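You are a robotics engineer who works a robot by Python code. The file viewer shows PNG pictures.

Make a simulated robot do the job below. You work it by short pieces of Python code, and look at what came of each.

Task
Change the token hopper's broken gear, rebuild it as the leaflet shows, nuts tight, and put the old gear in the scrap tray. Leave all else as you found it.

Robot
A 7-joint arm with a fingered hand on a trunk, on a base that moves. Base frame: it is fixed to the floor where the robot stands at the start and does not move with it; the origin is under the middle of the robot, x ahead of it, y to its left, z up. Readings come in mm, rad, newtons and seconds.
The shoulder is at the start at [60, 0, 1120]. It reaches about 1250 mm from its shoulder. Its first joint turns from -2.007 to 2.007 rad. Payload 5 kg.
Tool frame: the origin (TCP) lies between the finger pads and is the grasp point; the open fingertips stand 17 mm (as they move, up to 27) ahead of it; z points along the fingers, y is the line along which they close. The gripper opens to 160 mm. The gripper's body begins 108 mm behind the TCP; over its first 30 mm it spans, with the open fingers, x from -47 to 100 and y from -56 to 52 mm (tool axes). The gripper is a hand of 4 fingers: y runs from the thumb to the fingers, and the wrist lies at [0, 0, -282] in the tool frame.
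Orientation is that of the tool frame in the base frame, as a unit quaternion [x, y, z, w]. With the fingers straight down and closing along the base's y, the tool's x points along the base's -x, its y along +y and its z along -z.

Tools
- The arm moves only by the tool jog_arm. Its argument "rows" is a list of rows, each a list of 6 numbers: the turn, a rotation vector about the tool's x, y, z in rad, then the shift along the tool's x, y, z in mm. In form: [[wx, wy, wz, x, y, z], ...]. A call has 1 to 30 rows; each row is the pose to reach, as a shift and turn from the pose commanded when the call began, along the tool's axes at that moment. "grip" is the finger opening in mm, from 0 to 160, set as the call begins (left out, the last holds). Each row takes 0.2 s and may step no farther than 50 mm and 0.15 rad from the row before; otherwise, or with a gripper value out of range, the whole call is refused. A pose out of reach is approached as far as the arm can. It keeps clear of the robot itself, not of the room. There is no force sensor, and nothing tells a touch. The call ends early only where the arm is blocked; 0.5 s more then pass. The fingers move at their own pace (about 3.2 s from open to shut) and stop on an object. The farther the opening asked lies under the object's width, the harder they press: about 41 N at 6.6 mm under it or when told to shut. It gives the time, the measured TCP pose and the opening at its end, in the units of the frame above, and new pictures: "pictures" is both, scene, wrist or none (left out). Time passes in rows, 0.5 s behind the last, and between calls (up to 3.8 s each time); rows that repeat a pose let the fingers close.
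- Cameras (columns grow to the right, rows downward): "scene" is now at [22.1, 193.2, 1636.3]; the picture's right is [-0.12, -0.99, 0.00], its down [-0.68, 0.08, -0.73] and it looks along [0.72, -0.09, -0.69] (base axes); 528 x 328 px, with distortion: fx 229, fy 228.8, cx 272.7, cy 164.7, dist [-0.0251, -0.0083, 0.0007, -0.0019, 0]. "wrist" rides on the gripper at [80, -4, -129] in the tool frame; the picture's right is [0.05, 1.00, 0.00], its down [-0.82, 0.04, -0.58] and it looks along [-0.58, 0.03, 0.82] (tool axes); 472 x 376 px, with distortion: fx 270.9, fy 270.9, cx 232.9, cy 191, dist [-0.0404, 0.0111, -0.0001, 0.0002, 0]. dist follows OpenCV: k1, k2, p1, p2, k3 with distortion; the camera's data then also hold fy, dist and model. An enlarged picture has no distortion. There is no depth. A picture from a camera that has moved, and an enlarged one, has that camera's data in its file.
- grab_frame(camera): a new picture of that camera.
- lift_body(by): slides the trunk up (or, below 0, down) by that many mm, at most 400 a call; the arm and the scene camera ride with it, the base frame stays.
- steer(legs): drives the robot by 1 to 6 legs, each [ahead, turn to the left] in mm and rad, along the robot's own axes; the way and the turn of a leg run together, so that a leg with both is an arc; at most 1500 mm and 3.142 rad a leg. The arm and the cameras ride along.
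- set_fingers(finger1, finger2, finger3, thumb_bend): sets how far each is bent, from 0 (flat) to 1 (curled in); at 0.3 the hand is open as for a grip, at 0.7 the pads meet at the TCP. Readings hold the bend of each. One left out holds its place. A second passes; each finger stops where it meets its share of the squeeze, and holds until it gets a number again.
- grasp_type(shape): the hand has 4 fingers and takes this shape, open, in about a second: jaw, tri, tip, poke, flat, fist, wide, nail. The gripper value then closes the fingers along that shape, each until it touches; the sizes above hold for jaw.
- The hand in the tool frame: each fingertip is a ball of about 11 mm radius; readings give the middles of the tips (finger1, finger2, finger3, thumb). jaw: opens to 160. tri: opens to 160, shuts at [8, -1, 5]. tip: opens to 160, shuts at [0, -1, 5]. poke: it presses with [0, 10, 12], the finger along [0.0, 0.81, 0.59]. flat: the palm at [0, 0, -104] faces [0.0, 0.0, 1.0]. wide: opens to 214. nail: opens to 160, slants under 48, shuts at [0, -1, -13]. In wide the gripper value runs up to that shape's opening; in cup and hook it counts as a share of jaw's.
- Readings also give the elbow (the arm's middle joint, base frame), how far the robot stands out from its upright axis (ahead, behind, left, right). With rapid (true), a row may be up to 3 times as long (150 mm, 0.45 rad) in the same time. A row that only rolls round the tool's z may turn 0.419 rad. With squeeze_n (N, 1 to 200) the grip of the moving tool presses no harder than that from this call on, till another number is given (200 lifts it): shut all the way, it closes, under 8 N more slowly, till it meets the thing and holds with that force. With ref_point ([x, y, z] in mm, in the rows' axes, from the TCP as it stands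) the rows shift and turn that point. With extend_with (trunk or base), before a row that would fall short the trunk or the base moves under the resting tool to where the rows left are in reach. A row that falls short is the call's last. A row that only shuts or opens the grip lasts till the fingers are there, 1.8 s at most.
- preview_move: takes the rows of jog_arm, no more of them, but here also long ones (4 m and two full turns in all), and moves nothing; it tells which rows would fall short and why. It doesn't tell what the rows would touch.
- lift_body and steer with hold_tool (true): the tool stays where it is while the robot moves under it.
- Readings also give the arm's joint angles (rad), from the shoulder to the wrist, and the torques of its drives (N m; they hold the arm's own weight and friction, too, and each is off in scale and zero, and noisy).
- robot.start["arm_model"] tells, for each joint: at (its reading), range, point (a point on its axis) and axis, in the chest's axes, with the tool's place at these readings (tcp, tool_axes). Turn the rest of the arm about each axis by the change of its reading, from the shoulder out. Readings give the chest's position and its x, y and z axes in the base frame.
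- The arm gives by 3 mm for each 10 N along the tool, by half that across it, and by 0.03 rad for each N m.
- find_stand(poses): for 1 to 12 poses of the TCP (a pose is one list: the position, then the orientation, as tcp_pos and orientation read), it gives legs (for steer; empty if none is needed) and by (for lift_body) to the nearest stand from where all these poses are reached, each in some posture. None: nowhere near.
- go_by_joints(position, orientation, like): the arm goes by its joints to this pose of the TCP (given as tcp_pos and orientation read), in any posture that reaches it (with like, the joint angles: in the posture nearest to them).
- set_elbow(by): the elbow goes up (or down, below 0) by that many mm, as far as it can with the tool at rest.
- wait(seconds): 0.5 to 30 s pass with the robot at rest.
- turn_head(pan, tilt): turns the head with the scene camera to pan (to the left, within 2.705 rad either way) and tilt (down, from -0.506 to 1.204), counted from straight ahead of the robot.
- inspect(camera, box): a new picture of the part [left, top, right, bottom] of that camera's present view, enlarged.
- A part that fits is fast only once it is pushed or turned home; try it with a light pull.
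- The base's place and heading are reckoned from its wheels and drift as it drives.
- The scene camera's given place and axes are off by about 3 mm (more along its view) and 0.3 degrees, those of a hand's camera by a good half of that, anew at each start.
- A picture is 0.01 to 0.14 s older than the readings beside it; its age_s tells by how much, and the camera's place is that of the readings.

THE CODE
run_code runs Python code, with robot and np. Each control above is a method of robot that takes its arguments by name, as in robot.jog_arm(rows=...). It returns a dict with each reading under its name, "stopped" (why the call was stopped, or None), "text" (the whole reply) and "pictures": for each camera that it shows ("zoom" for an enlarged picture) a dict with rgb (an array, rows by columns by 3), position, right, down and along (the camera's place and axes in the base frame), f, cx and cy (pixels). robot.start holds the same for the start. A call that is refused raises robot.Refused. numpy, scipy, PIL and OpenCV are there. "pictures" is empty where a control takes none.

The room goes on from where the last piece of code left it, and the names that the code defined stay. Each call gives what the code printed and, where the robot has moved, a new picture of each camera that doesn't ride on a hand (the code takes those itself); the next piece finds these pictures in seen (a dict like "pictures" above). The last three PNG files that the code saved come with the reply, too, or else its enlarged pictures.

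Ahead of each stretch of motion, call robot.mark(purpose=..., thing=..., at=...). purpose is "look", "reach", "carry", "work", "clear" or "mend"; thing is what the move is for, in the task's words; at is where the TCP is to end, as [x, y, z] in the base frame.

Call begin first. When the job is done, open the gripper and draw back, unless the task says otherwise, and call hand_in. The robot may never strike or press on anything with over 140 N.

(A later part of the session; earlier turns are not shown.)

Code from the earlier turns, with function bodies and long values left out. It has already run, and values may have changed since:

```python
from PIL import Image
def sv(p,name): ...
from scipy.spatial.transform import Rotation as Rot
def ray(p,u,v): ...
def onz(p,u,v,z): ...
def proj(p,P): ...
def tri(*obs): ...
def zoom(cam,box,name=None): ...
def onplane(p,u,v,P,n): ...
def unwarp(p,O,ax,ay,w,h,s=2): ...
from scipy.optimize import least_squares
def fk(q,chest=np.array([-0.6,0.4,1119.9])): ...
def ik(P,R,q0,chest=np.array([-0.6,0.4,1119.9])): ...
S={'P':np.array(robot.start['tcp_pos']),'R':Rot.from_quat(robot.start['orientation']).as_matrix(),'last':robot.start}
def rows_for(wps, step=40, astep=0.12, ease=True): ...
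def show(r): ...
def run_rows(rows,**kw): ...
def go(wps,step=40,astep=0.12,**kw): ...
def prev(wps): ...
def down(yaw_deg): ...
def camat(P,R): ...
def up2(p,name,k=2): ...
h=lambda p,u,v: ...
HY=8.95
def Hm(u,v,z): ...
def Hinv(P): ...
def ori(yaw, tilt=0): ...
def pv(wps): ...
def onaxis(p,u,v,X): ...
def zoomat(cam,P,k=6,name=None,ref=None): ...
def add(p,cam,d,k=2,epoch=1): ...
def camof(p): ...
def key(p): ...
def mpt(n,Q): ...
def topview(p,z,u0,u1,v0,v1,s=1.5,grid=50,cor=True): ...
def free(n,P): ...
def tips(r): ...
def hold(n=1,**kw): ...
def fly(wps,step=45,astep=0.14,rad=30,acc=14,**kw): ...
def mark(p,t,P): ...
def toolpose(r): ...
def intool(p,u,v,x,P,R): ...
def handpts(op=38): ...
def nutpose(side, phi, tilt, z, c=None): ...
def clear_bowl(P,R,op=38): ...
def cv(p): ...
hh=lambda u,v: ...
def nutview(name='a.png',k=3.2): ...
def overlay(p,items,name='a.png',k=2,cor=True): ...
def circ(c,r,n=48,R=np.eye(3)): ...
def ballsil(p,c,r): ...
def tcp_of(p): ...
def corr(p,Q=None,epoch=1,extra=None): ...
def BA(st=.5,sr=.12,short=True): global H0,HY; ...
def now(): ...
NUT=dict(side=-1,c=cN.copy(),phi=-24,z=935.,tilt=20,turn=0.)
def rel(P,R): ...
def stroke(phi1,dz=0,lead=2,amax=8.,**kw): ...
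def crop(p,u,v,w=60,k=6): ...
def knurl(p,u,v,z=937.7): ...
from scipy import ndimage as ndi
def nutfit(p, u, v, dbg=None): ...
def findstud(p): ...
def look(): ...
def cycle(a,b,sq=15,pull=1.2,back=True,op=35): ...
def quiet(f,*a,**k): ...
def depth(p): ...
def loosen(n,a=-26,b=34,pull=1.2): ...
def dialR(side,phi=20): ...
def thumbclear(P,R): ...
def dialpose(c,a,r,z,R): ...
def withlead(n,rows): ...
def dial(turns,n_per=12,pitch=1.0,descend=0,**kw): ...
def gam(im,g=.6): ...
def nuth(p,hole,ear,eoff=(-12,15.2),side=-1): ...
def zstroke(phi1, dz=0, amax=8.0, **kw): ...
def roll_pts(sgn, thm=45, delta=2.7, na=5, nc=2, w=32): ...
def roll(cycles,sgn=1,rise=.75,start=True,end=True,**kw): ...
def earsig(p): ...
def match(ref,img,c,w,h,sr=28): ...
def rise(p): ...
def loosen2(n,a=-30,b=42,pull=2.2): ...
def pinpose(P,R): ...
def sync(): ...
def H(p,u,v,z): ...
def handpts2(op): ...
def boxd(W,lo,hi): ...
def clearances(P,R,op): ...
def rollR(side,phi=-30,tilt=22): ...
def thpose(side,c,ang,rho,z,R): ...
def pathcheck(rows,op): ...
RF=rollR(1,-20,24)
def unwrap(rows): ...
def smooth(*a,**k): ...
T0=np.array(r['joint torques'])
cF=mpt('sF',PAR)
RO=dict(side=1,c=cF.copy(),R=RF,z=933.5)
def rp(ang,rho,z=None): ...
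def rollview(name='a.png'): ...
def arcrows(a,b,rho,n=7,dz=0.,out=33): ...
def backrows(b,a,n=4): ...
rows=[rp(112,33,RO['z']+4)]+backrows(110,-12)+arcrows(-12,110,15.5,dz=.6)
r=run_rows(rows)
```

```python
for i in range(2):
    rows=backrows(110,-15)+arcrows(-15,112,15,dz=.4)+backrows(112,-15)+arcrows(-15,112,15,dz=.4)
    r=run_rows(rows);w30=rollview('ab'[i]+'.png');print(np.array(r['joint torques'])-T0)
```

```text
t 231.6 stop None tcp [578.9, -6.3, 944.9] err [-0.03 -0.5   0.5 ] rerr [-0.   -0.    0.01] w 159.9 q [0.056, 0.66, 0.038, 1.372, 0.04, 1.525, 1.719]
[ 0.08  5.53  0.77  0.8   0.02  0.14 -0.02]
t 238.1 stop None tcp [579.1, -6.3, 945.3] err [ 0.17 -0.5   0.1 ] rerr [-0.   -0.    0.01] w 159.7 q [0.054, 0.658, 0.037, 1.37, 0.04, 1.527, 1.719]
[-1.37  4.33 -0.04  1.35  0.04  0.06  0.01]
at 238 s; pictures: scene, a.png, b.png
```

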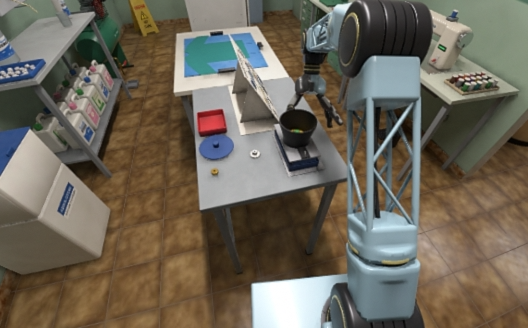

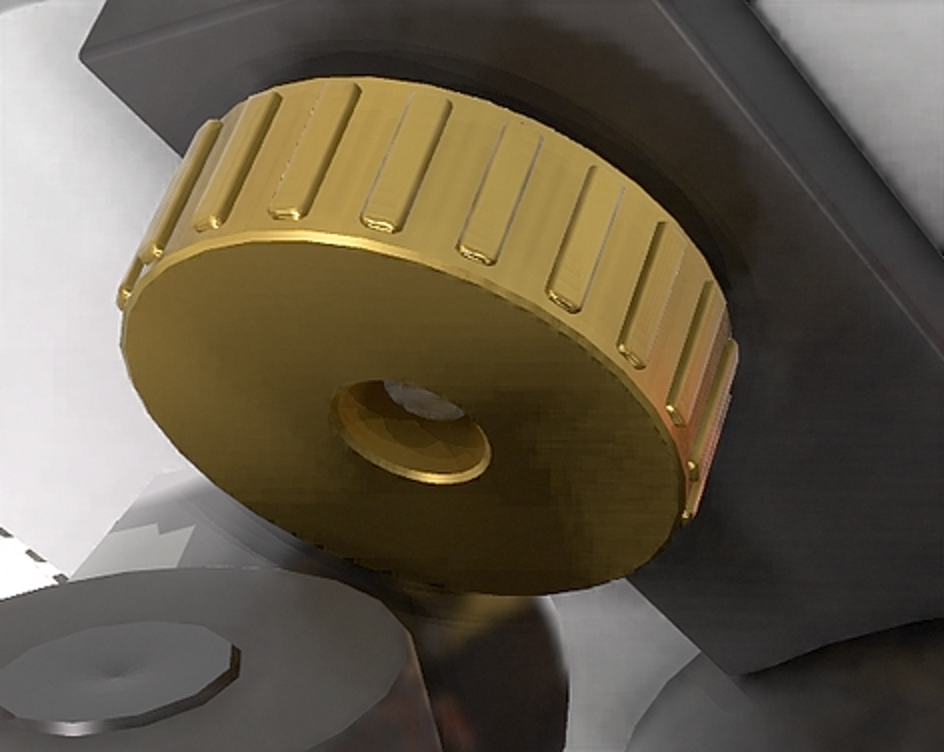

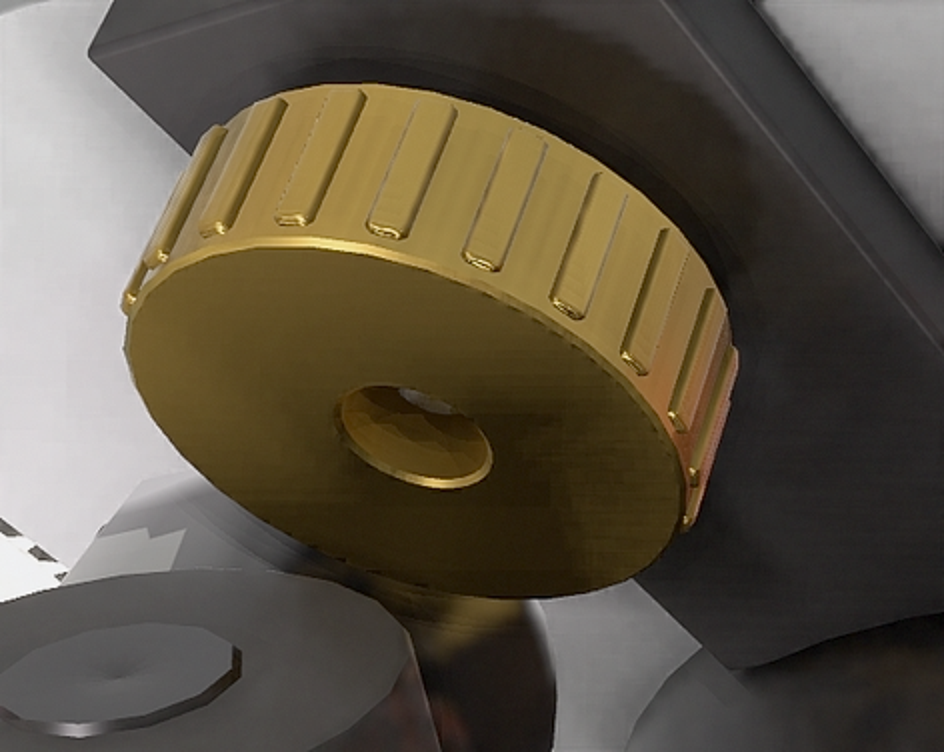

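```python
w30b=w30
rows=backrows(112,-15)+arcrows(-15,112,15,dz=.25)+backrows(112,-15)+arcrows(-15,112,15,dz=.25)
r=run_rows(rows);w31=rollview('a.png');print(np.array(r['joint torques'])-T0)
```

```text
t 244.6 stop None tcp [579.9, -6.6, 947.2] err [ 0.97 -0.8   1.5 ] rerr [-0.   -0.    0.01] w 159.3 q [0.051, 0.658, 0.031, 1.367, 0.044, 1.531, 1.716]
[-0.73  5.6   0.66  0.59 -0.04  0.16  0.04]
at 245 s; pictures: scene, a.png
```

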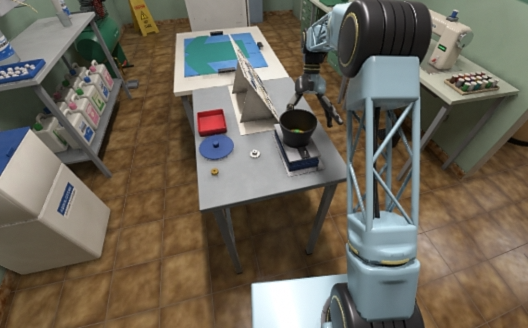

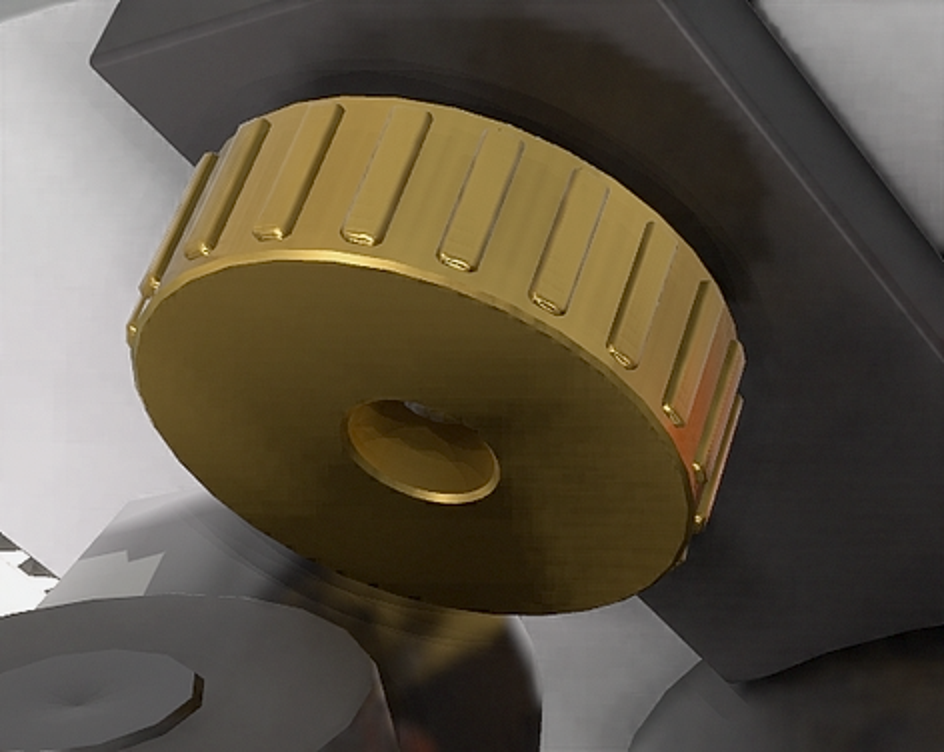

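```python
RO['z']-=0.6
rows=backrows(112,-15)+arcrows(-15,112,15,dz=0)
r=run_rows(rows);w32=rollview('a.png');print(np.array(r['joint torques'])-T0)
```

```text
t 248.1 stop None tcp [578.3, -5.5, 946.7] err [-0.63  0.3   1.6 ] rerr [-0.   -0.    0.01] w 160.3 q [0.058, 0.66, 0.042, 1.368, 0.038, 1.527, 1.721]
[0.83 5.55 0.33 1.33 0.2  0.21 0.04]
at 248 s; pictures: scene, a.png
```

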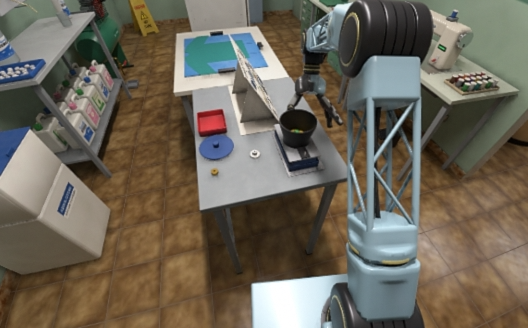

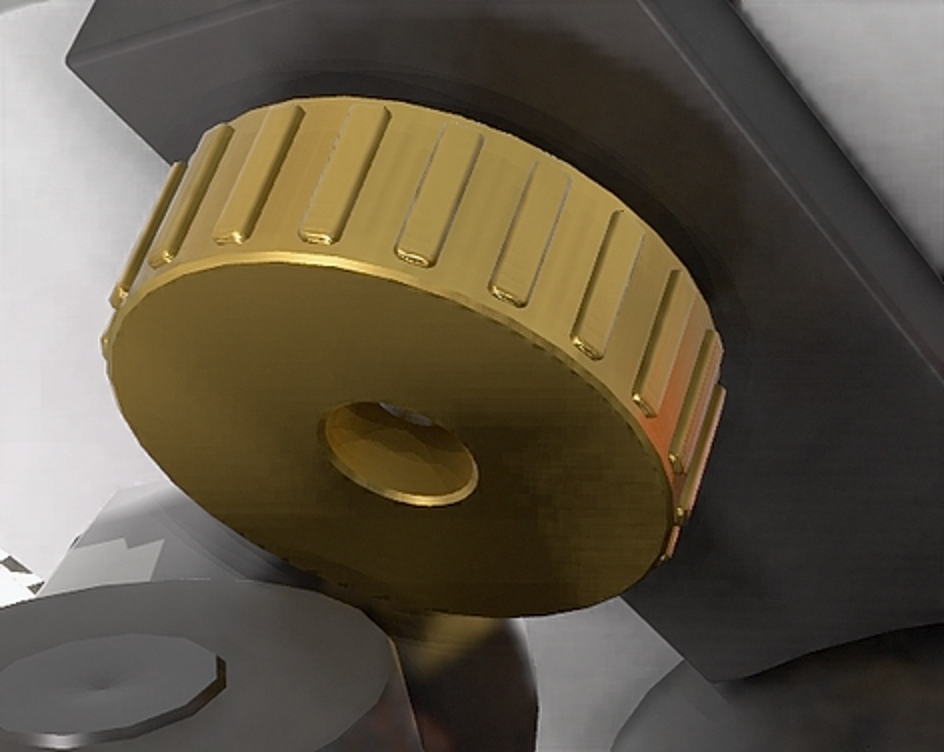

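```python
NUT.update(side=1,c=cF+[-0.3,0,0],phi=23,tilt=20,z=936.8);Pg,Rg=nutpose(1,23,20,NUT['z'],NUT['c'])
mark('reach','far nut',Pg)
rows=smooth([(S['P']+[3,0,22],S['R']),(Pg+[2,0,30],Rg),(Pg,Rg)],step=10,astep=.075,rad=10,acc=6);print(len(rows),pathcheck(rows[:4],160),pathcheck(rows[-5:],40))
r=run_rows(rows,grip=35);print(tips(r),r['joint torques'])
w33=nutview('a.png');print(tcp_of(w33)[0]-S['P'])
```

```text
16 {'bowl': 10, 'leaf': 57, 'rib': 46, 'sens': 44, 'deck': 19} {'bowl': 11, 'leaf': 25, 'rib': 10, 'sens': 34, 'deck': 9}
t 251.8 stop None tcp [614.9, 58.1, 942.6] err [1.44 1.2  1.1 ] rerr [-0.01 -0.    0.  ] w 35.7 q [-0.044, 0.682, 0.166, 1.326, -0.237, 1.471, 1.255]
(array([ 0.1, 26.8,  5.9]), array([  0.2, -31.6,   4.2]), array([ 0.15, -2.4 ,  5.05])) [-0.65, -60.56, 1.29, -21.56, -0.69, 0.36, 0.38]
[-0.32  1.01  0.69]
at 252 s; pictures: scene, a.png
```

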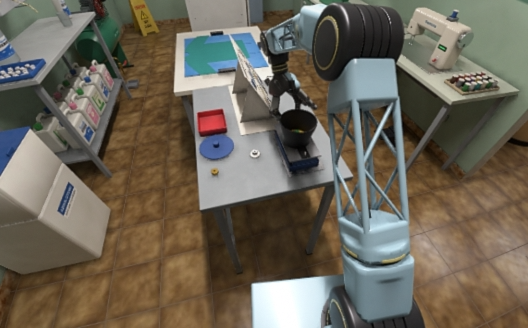

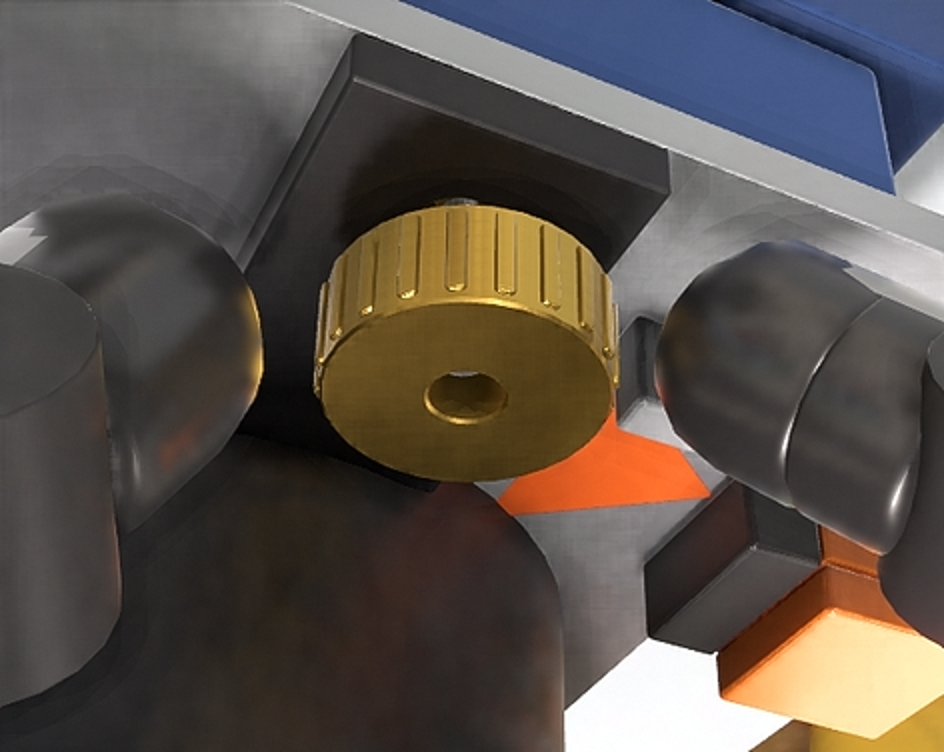

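```python
r=zstroke(23.01,dz=1.0,lead=0,grip=0,squeeze_n=20) if False else None
r=run_rows([rel(*nutpose(1,23,20,937.8,NUT['c']))]*4,grip=0,squeeze_n=20);NUT['z']=937.8
mark('carry','far nut',S['P']+[0,0,6])
r=zstroke(28,dz=6,lead=0,amax=2.5);print(tips(r),r['joint torques'])
w34=nutview('a.png')
```

```text
t 253.7 stop None tcp [613.1, 57.4, 944.0] err [-0.36  0.5   1.5 ] rerr [-0. -0.  0.] w 23.1 q [-0.044, 0.682, 0.166, 1.326, -0.236, 1.473, 1.255]
t 254.8 stop None tcp [614.2, 56.9, 949.5] err [ 0.76 -0.18  1.  ] rerr [-0.   -0.    0.01] w 23.1 q [-0.045, 0.67, 0.176, 1.333, -0.267, 1.468, 1.183]
(array([-0.2, 20.2,  5.1]), array([  0. , -23.3,   3.6]), array([-0.1 , -1.55,  4.35])) [-1.56, -61.24, 2.07, -21.78, -0.55, 0.46, 0.36]
at 255 s; pictures: scene, a.png
```

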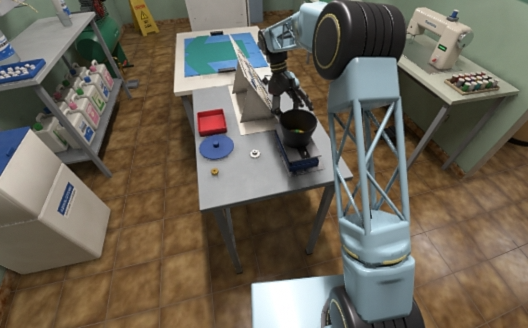

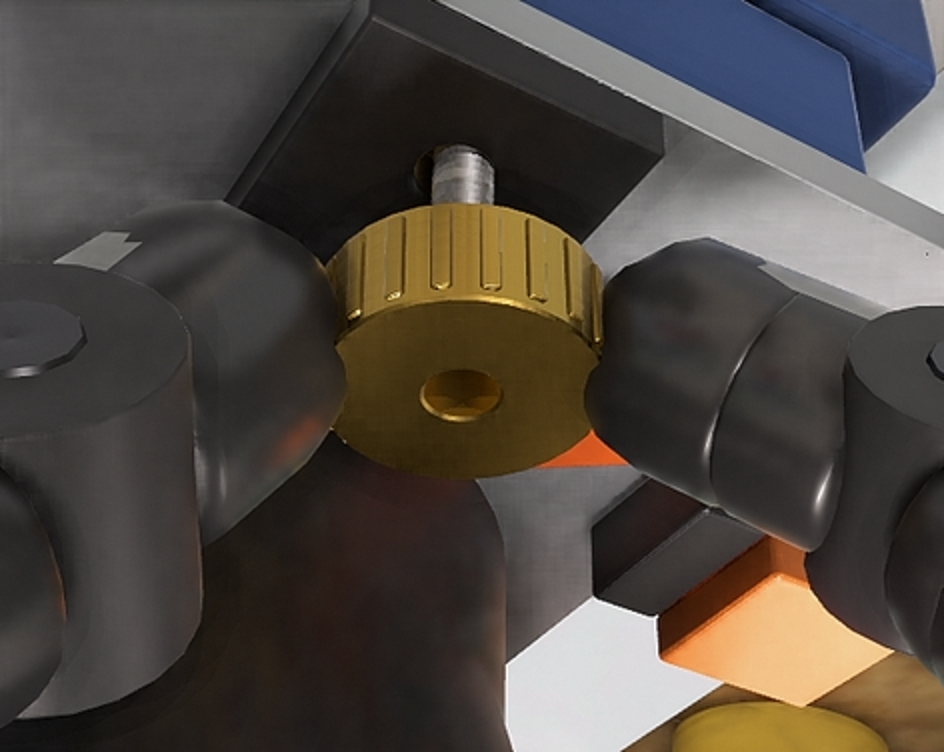

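```python
NB=(120,-125);RB=ori(HY-180+12,20)
Pd,_=pinpose(Hm(*NB,865),RB);mark('carry','far nut',Pd)
wps=[(S['P']+[0,0,28],S['R']),pinpose(Hm(122,-115,960),RB),(Pd+[0,0,30],RB),(Pd,RB)]
rows=smooth(wps,step=30,astep=.1,rad=14,acc=6);print(len(rows),pathcheck(rows,26))
r=run_rows(rows);print(r['joint torques'])
w35=nutview('a.png');print(tcp_of(w35)[0]-S['P'])
```

```text
12 {'bowl': 7, 'leaf': 28, 'rib': 18, 'sens': 32, 'deck': 3}
t 257.8 stop None tcp [663.8, -61.9, 871.4] err [2.38 0.36 1.7 ] rerr [-0.  0. -0.] w 23.1 q [0.084, 0.843, 0.101, 1.189, -0.206, 1.443, 1.25]
[-1.81, -68.18, 1.8, -19.68, -0.45, 0.4, 0.38]
[1.19 0.79 1.27]
at 258 s; pictures: scene, a.png
```

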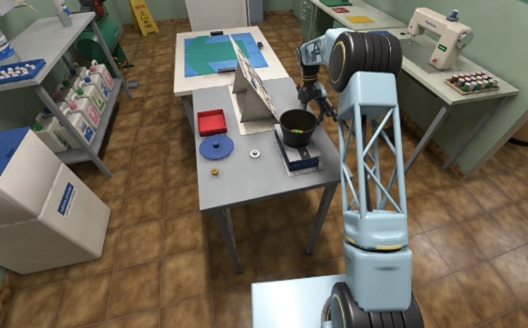

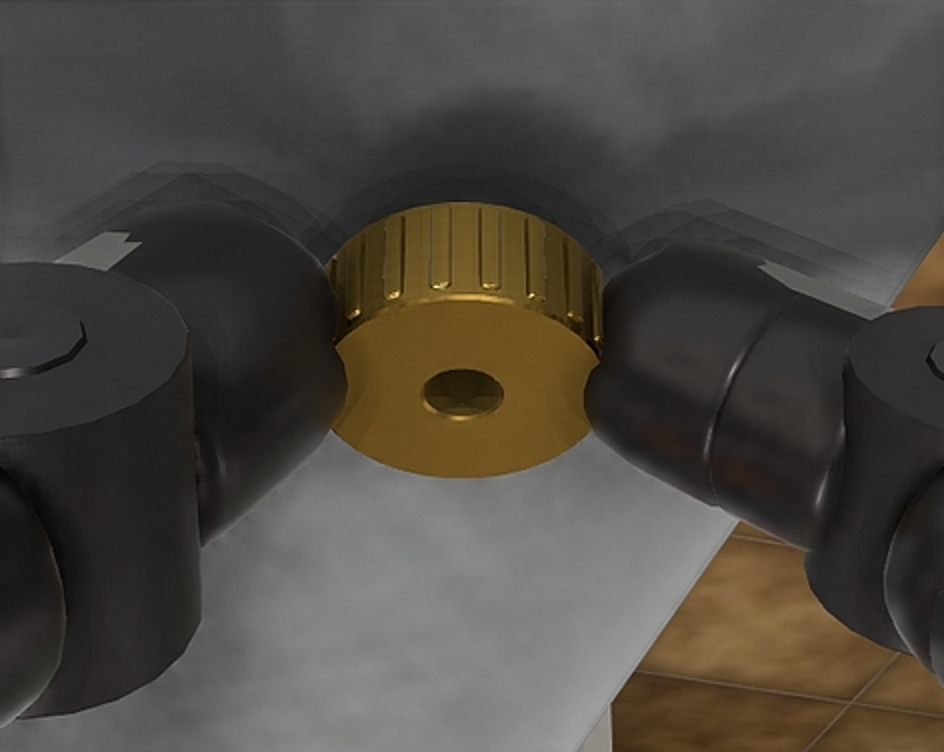

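```python
ZT=850.
r=go([(S['P']+[0,0,-3],S['R'])],step=1.5);print(r['joint torques'])
mark('clear','far nut',S['P']+[0,0,60])
r=hold(2,grip=38);print(tips(r),r['joint torques'])
w36=nutview('a.png');print(tcp_of(w36)[0]-S['P'])
```

```text
t 258.4 stop None tcp [662.2, -61.0, 869.9] err [0.78 1.26 3.2 ] rerr [-0.  0. -0.] w 23.1 q [0.084, 0.843, 0.101, 1.192, -0.206, 1.44, 1.251]
[-0.88, -65.77, 1.31, -19.92, -0.54, 0.33, 0.35]
t 260.1 stop None tcp [663.1, -60.5, 869.0] err [1.68 1.76 2.3 ] rerr [0. 0. 0.] w 32.9 q [0.084, 0.845, 0.101, 1.19, -0.204, 1.44, 1.25]
(array([ 0.1, 17.7,  3. ]), array([  0.1, -28.1,   3. ]), array([ 0.1, -5.2,  3. ])) [-1.13, -66.17, 0.25, -18.39, -0.73, 0.24, 0.39]
[0.85 2.14 1.08]
at 260 s; pictures: scene, a.png
```

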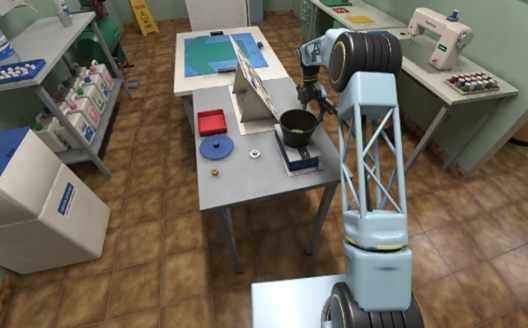

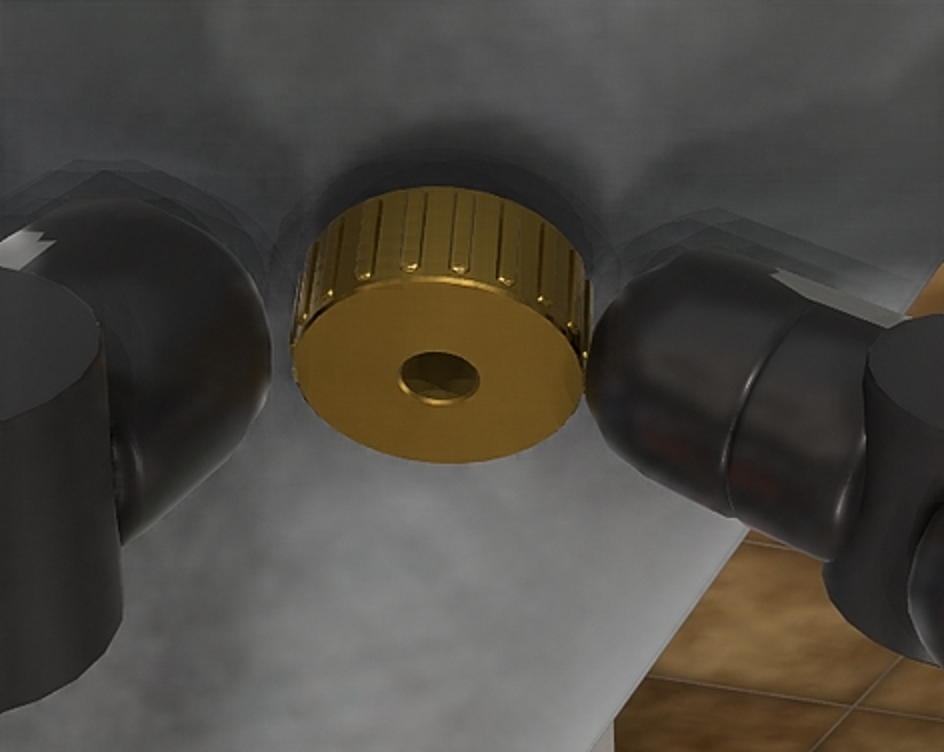

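```python
NBP=onz(corr(w36),*hh(440,378),ZT+16);print('nut B',Hinv(NBP))
RFL=ori(HY-180)
mark('reach','bowl',Hm(0,0,993))
r=fly([(S['P']+[4,0,120],S['R']),(Hm(70,-70,1060),ori(HY-180+4,8)),(Hm(0,0,1058),RFL)],rad=40,acc=10,grip=46,squeeze_n=30)
r=robot.grasp_type(shape='jaw');S['last']=r;show(r);print(r['fingertips'])
w37=robot.grab_frame(camera='wrist')['pictures']['wrist'];up2(w37,'a.png')
w37a=zoom('wrist',[120,0,350,183]);Image.fromarray(gam(w37a['rgb'],.7)).resize((944,752),Image.BICUBIC).save('b.png')
s37=zoomat('scene',Hm(-30,0,960),k=5,name='c.png')
```

```text
nut B [ 121.16 -122.    866.  ]
t 263.0 stop None tcp [521.4, 43.0, 1058.5] err [0.85 1.36 0.5 ] rerr [-0.01 -0.01  0.01] w 44.9 q [0.072, 0.239, 0.178, 1.724, -0.054, 1.18, 1.518]
t 263.9 stop None tcp [521.4, 43.1, 1058.5] err [0.85 1.46 0.5 ] rerr [-0.01 -0.    0.01] w 159.5 q [0.073, 0.241, 0.176, 1.723, -0.052, 1.182, 1.517]
[[29.8, 91.3, 6.4], [0.0, 89.2, 8.0], [-30.0, 91.2, 5.7], [-0.2, -88.9, 5.5]]
at 264 s; pictures: scene, a.png, b.png, c.png
```

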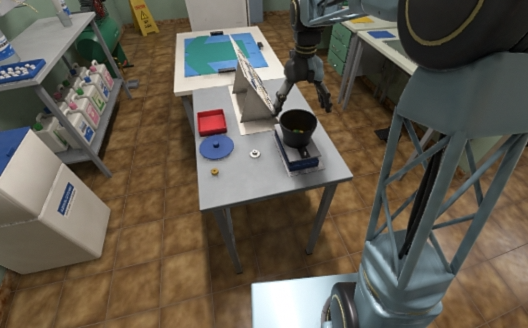

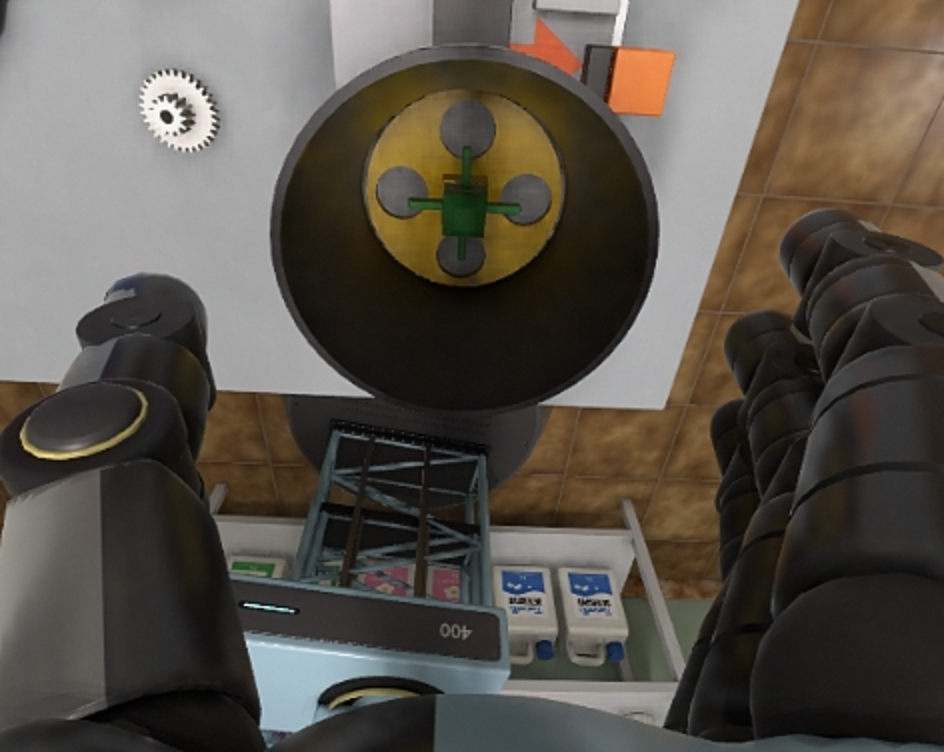

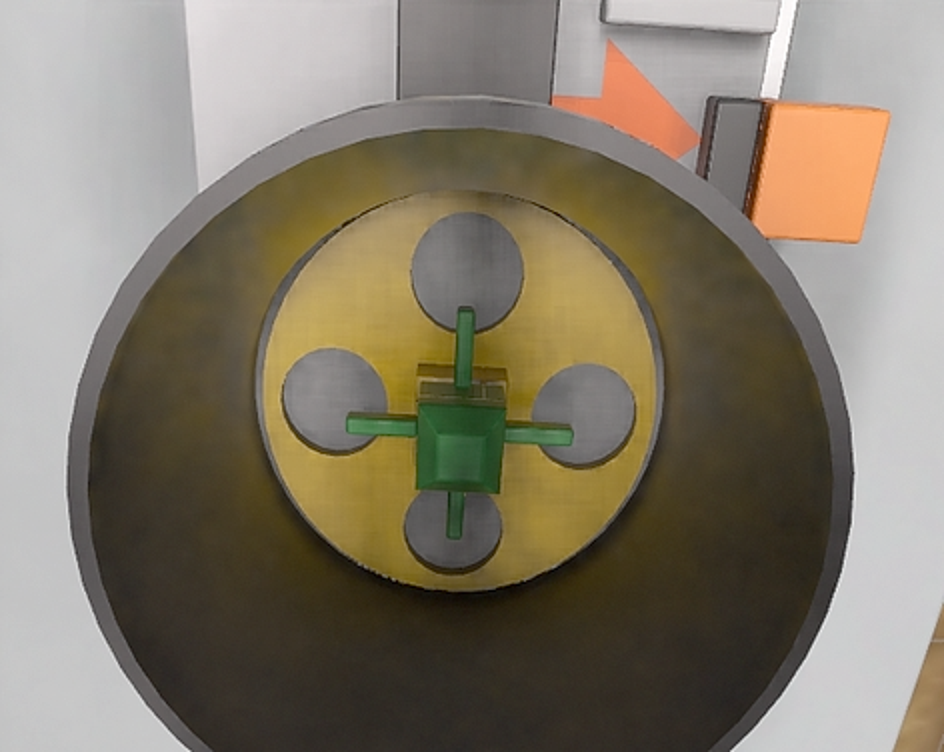

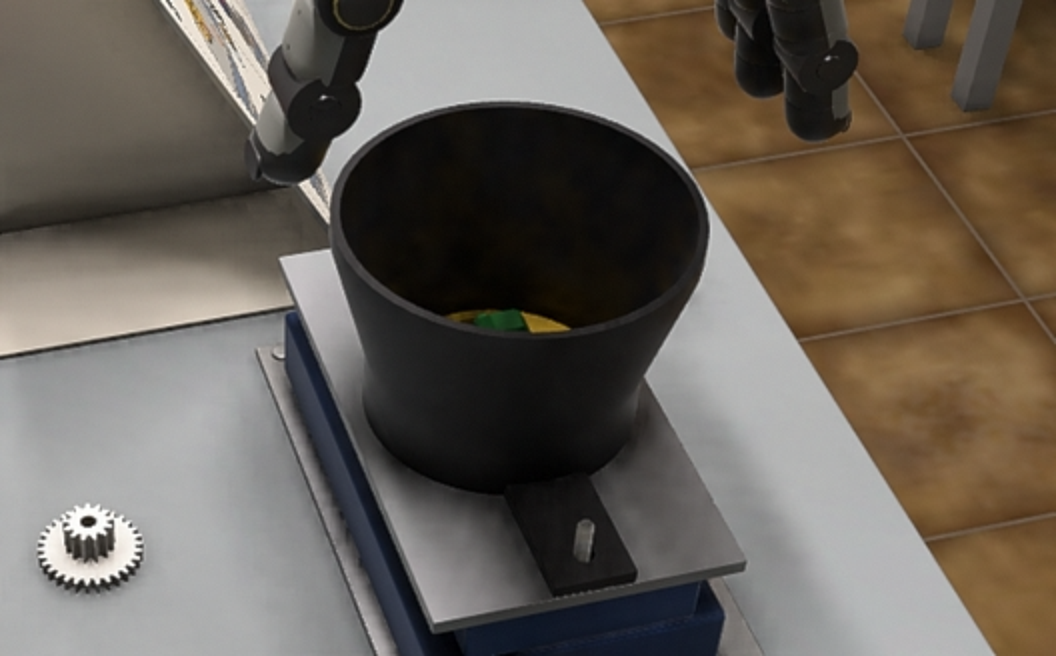

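```python
def edge_fit(items,x0,sr=(8,4,2.5),prior=None,minmag=4,verbose=True):
    # items: (camera dict, fn(x)->list of polylines (N,3), mask or None)
    x=np.array(x0,float);ims=[ndi.gaussian_filter(it[0]['rgb'].astype(float),(.7,.7,0)) for it in items]
    def pts(it,x):
        out=[];nr=[]
        for pl in it[1](x):
            uv=proj(it[0],pl);t=np.gradient(uv,axis=0);t/=np.linalg.norm(t,axis=1)[:,None]+1e-9;out.append(uv);nr.append(np.c_[-t[:,1],t[:,0]])
        return np.vstack(out),np.vstack(nr)
    for s_ in sr:
        tg=[]
        for it,im in zip(items,ims):
            uv,nr=pts(it,x);d=np.arange(-s_-.5,s_+.6,.25);Q=uv[:,None]+nr[:,None]*d[None,:,None]
            pr=np.stack([ndi.map_coordinates(im[...,c],[Q[...,1],Q[...,0]],order=1,mode='nearest') for c in range(3)],-1)
            g=np.linalg.norm(pr[:,4:]-pr[:,:-4],axis=-1);dd=d[2:-2];j=(g*np.exp(-.5*(dd/(1.3*s_))**2)).argmax(1);mag=g[np.arange(len(j)),j]
            ok=(mag>minmag)&(uv[:,0]>2)&(uv[:,1]>2)&(uv[:,0]<im.shape[1]-3)&(uv[:,1]<im.shape[0]-3)&(j>0)&(j<len(dd)-1)
            if len(it)>2 and it[2] is not None: ok&=it[2](uv)
            tg.append((uv+nr*dd[j][:,None],nr,ok))
        def res(x):
            o=[(((pts(it,x)[0]-T)*nr).sum(1))[ok] for it,(T,nr,ok) in zip(items,tg)]
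            if prior is not None: o.append((x-np.array(x0))/np.array(prior))
            return np.concatenate(o)
        s=least_squares(res,x,loss='cauchy',f_scale=.5);x=s.x
    if verbose: print('fit',x,'n',[int(t[2].sum()) for t in tg],'med',round(float(np.median(np.abs(s.fun))),2))
    return x
rim=lambda x:[circ(x[:3],x[3],90)]
xr=edge_fit([(corr(w37),rim),(corr(s37),rim)],np.r_[Hm(0,0,1003),68.5]);print(Hinv(xr[:3]))
overlay(w37,[(rim(xr)[0],(0,255,0))],'a.png');overlay(s37,[(rim(xr)[0],(0,255,0))],'b.png')
```

```text
fit [ 521.     42.86 1007.07   68.06] n [83, 83] med 0.3
[   0.64    1.13 1007.07]
at 264 s; pictures: a.png, b.png
```

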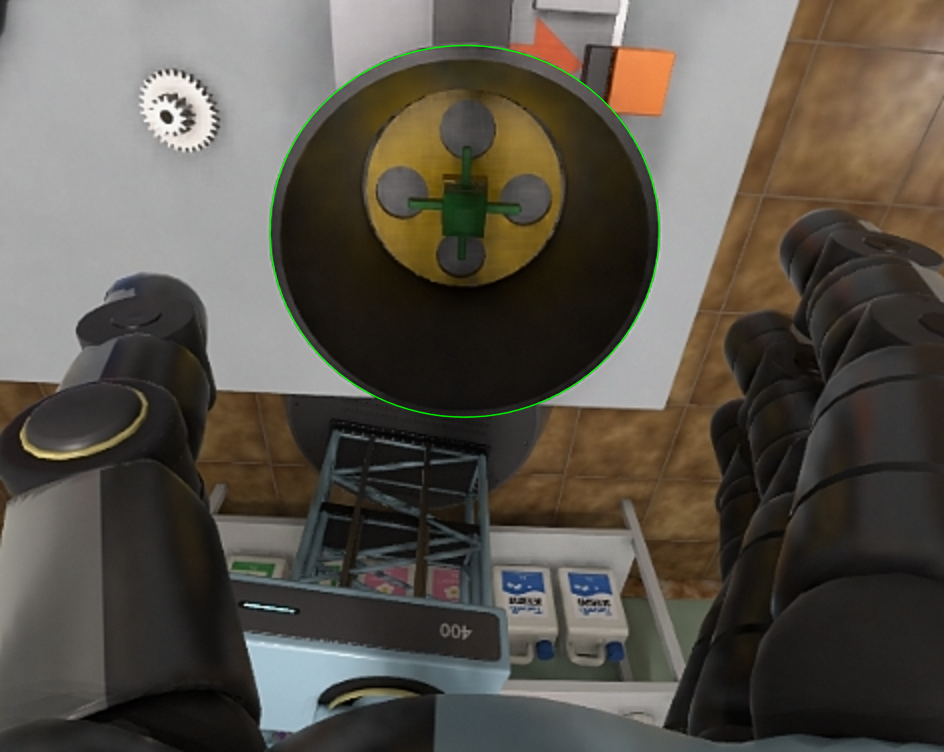

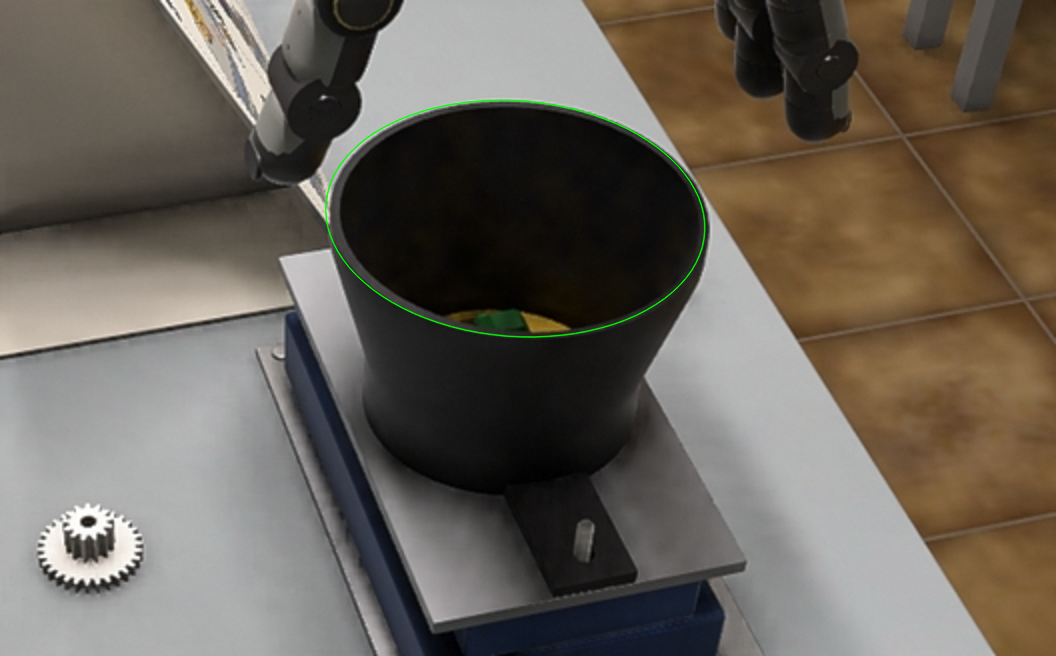

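```python
r=fly([(Hm(0,0,997),RFL)],step=25,acc=9,grip=156)
r=hold(2,grip=110,squeeze_n=22);print(r['fingertips'],r['joint torques'])
w38=robot.grab_frame(camera='wrist')['pictures']['wrist'];Image.fromarray(gam(w38['rgb'],.7)).resize((944,752),Image.BICUBIC).save('a.png')
s38=zoomat('scene',Hm(-30,0,960),k=5,name='b.png')
```

```text
t 265.3 stop None tcp [520.0, 42.3, 997.0] err [-0.55  0.66  0.  ] rerr [-0.01 -0.    0.01] w 156.8 q [0.063, 0.283, 0.168, 1.806, -0.061, 1.058, 1.525]
t 266.9 stop None tcp [520.1, 42.2, 997.0] err [-0.45  0.56  0.  ] rerr [-0.01 -0.    0.01] w 125.2 q [0.065, 0.281, 0.169, 1.806, -0.059, 1.056, 1.524]
[[30.6, 68.3, 6.9], [0.0, 74.9, 6.3], [-29.8, 68.4, 7.0], [0.1, -77.1, 5.4]] [-1.78, -42.47, 0.74, -19.67, -0.3, -0.11, 0.18]
at 267 s; pictures: scene, a.png, b.png
```

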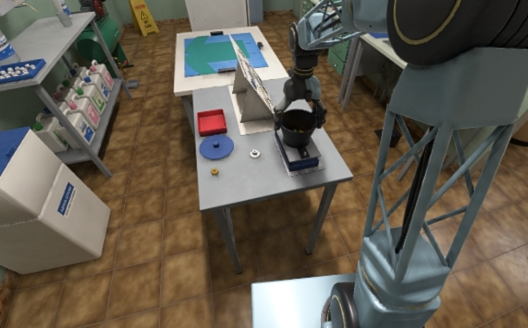

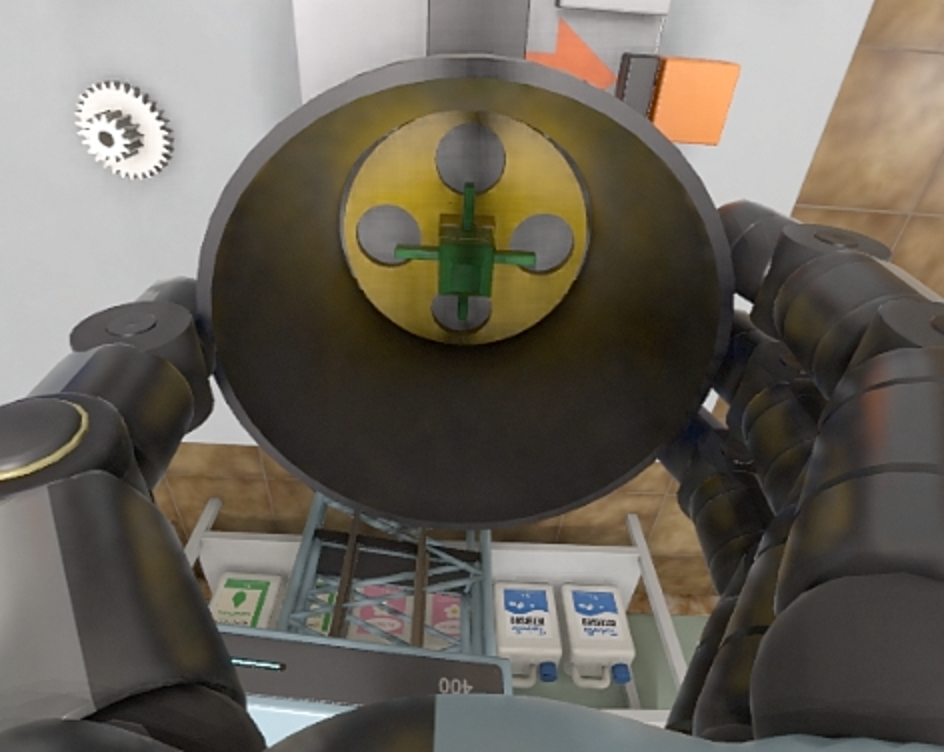

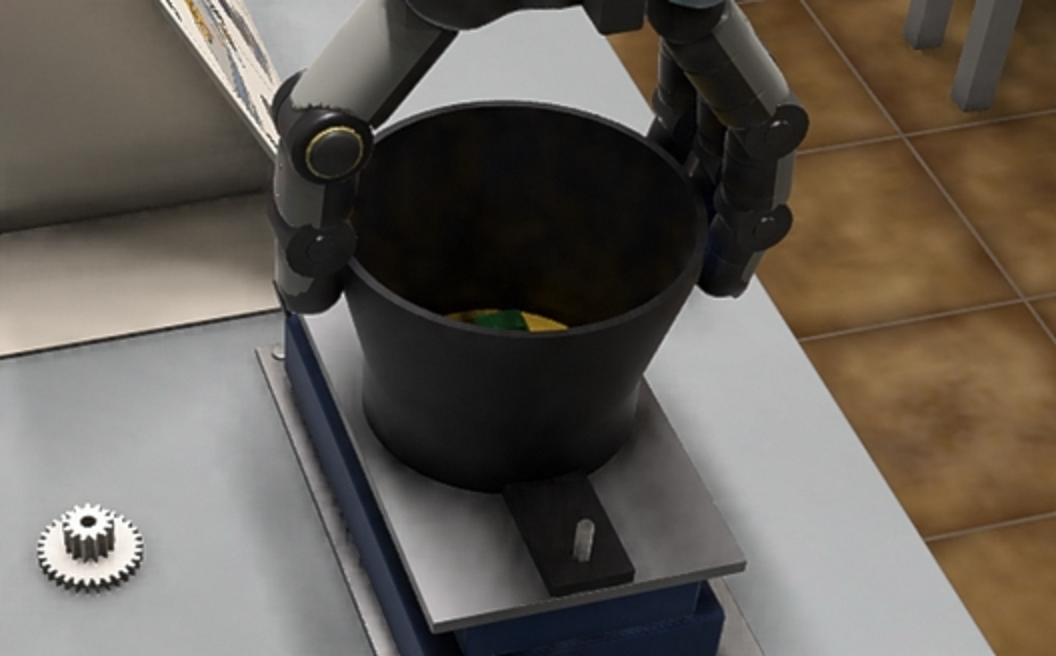

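```python
def show(r):
    R=Rot.from_quat(r['orientation']).as_matrix()
    print('t',r['time_s'],'stop',r['stopped'],'H',Hinv(r['tcp_pos']),'err',np.array(r['tcp_pos'])-S['P'],'rerr mrad',np.round(Rot.from_matrix(R@S['R'].T).as_rotvec()*1000),'w',r['gripper_width'],'q',r['joint angles'],'tq',r['joint torques'])
def wfull(name='a.png',g=.75):
    w=robot.grab_frame(camera='wrist')['pictures']['wrist']
    if name: Image.fromarray(gam(w['rgb'],g)).resize((944,752),Image.BICUBIC).save(name)
    return w
BOWL0=(S['P'].copy(),S['R'].copy())
mark('carry','bowl',Hm(262,-98,931))
r=fly([(S['P']+[0,0,58],S['R'])],step=14,acc=4);print(r['fingertips'])
w39=wfull();s39=zoomat('scene',Hm(-30,0,980),k=5,name='b.png')
```

```text
t 268.7 stop None H [   0.78   -0.47 1056.5 ] err [ 0.85 -0.34  1.5 ] rerr mrad [-6. -2.  3.] w 124.4 q [0.063, 0.241, 0.164, 1.726, -0.049, 1.176, 1.515] tq [-1.85, -41.13, 1.11, -21.88, -0.21, 0.02, 0.36]
[[30.6, 68.3, 6.9], [0.0, 74.9, 6.3], [-29.8, 68.4, 7.0], [0.1, -77.1, 5.4]]
at 269 s; pictures: scene, a.png, b.png
```

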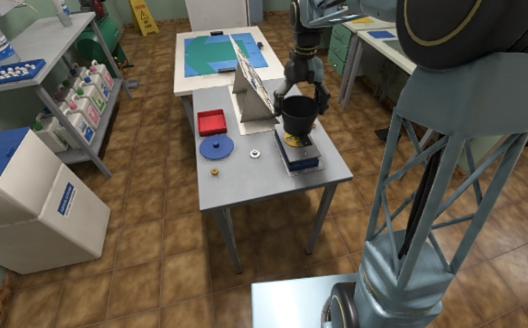

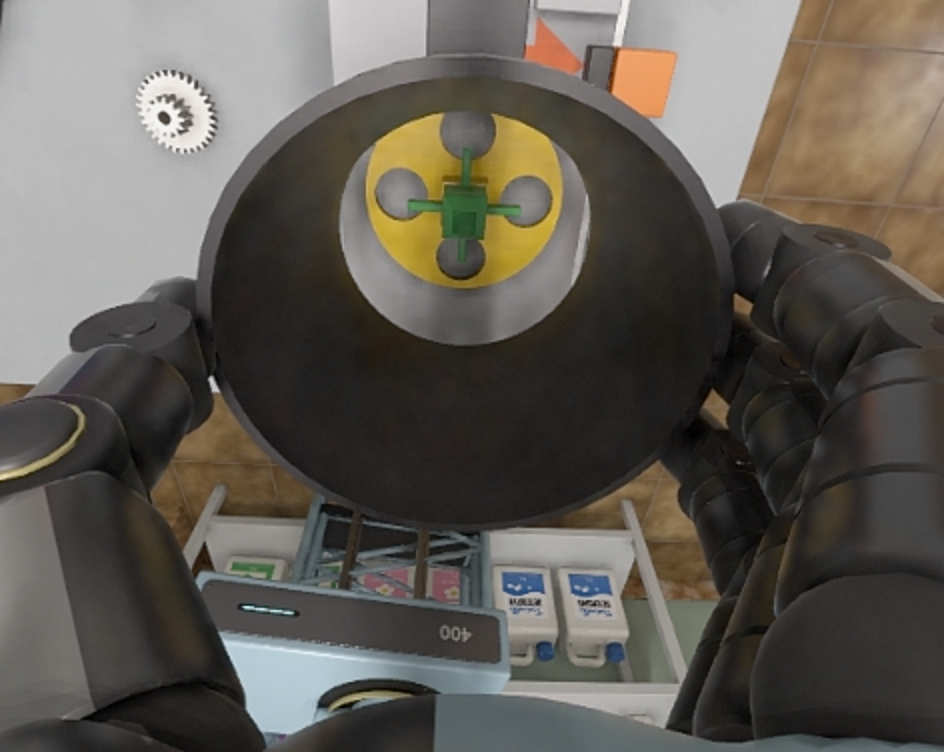

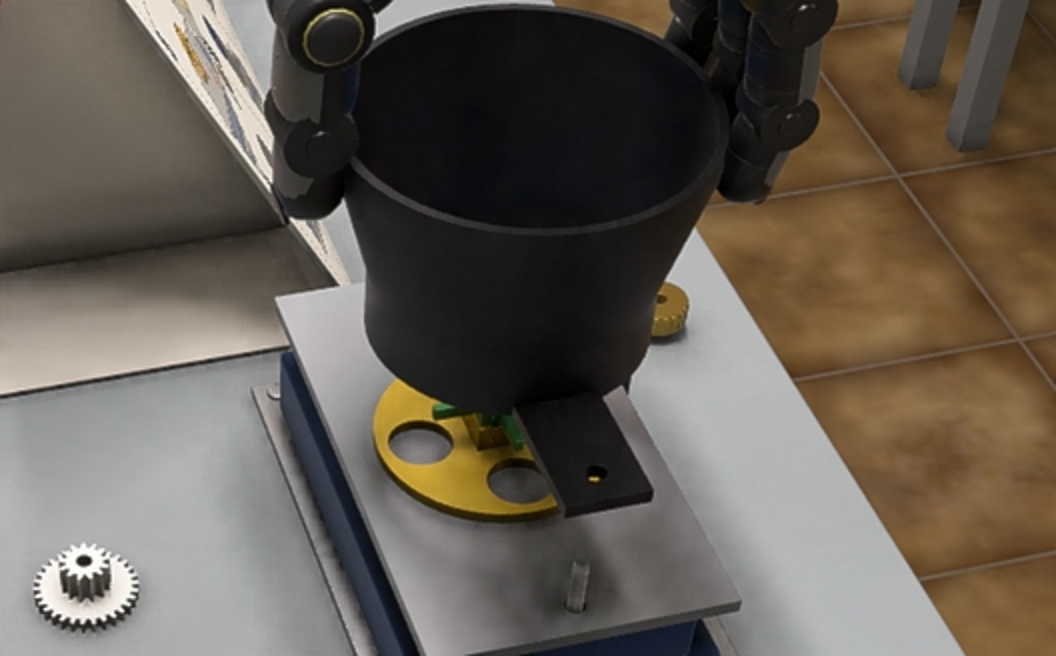

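```python
BW=(262,-96)
wps=[(Hm(8,-8,1070),RFL),(Hm(130,-90,1066),RFL),(Hm(*BW,1010),RFL),(Hm(*BW,931),RFL)]
rows=smooth(wps,step=40,rad=30,acc=8);print(len(rows),pathcheck(rows,160)['leaf'],robot.preview_move(rows=rows)['text'][:60])
r=run_rows(rows);print(r['fingertips'])
w40=wfull();s40=zoomat('scene',Hm(200,-70,900),k=5,name='b.png')
```

```text
14 36 every row is in reach
fingertips at the last pose, as now be
t 271.8 stop None H [262.68 -95.79 932.3 ] err [0.63 0.32 1.3 ] rerr mrad [-8. -1.  5.] w 124.3 q [0.056, 0.899, 0.117, 0.906, -0.101, 1.34, 1.436] tq [-2.1, -73.46, 0.14, -22.17, -0.38, -0.14, 0.26]
[[30.6, 68.3, 6.9], [0.0, 74.9, 6.3], [-29.8, 68.4, 7.0], [0.1, -77.1, 5.4]]
at 272 s; pictures: scene, a.png, b.png
```

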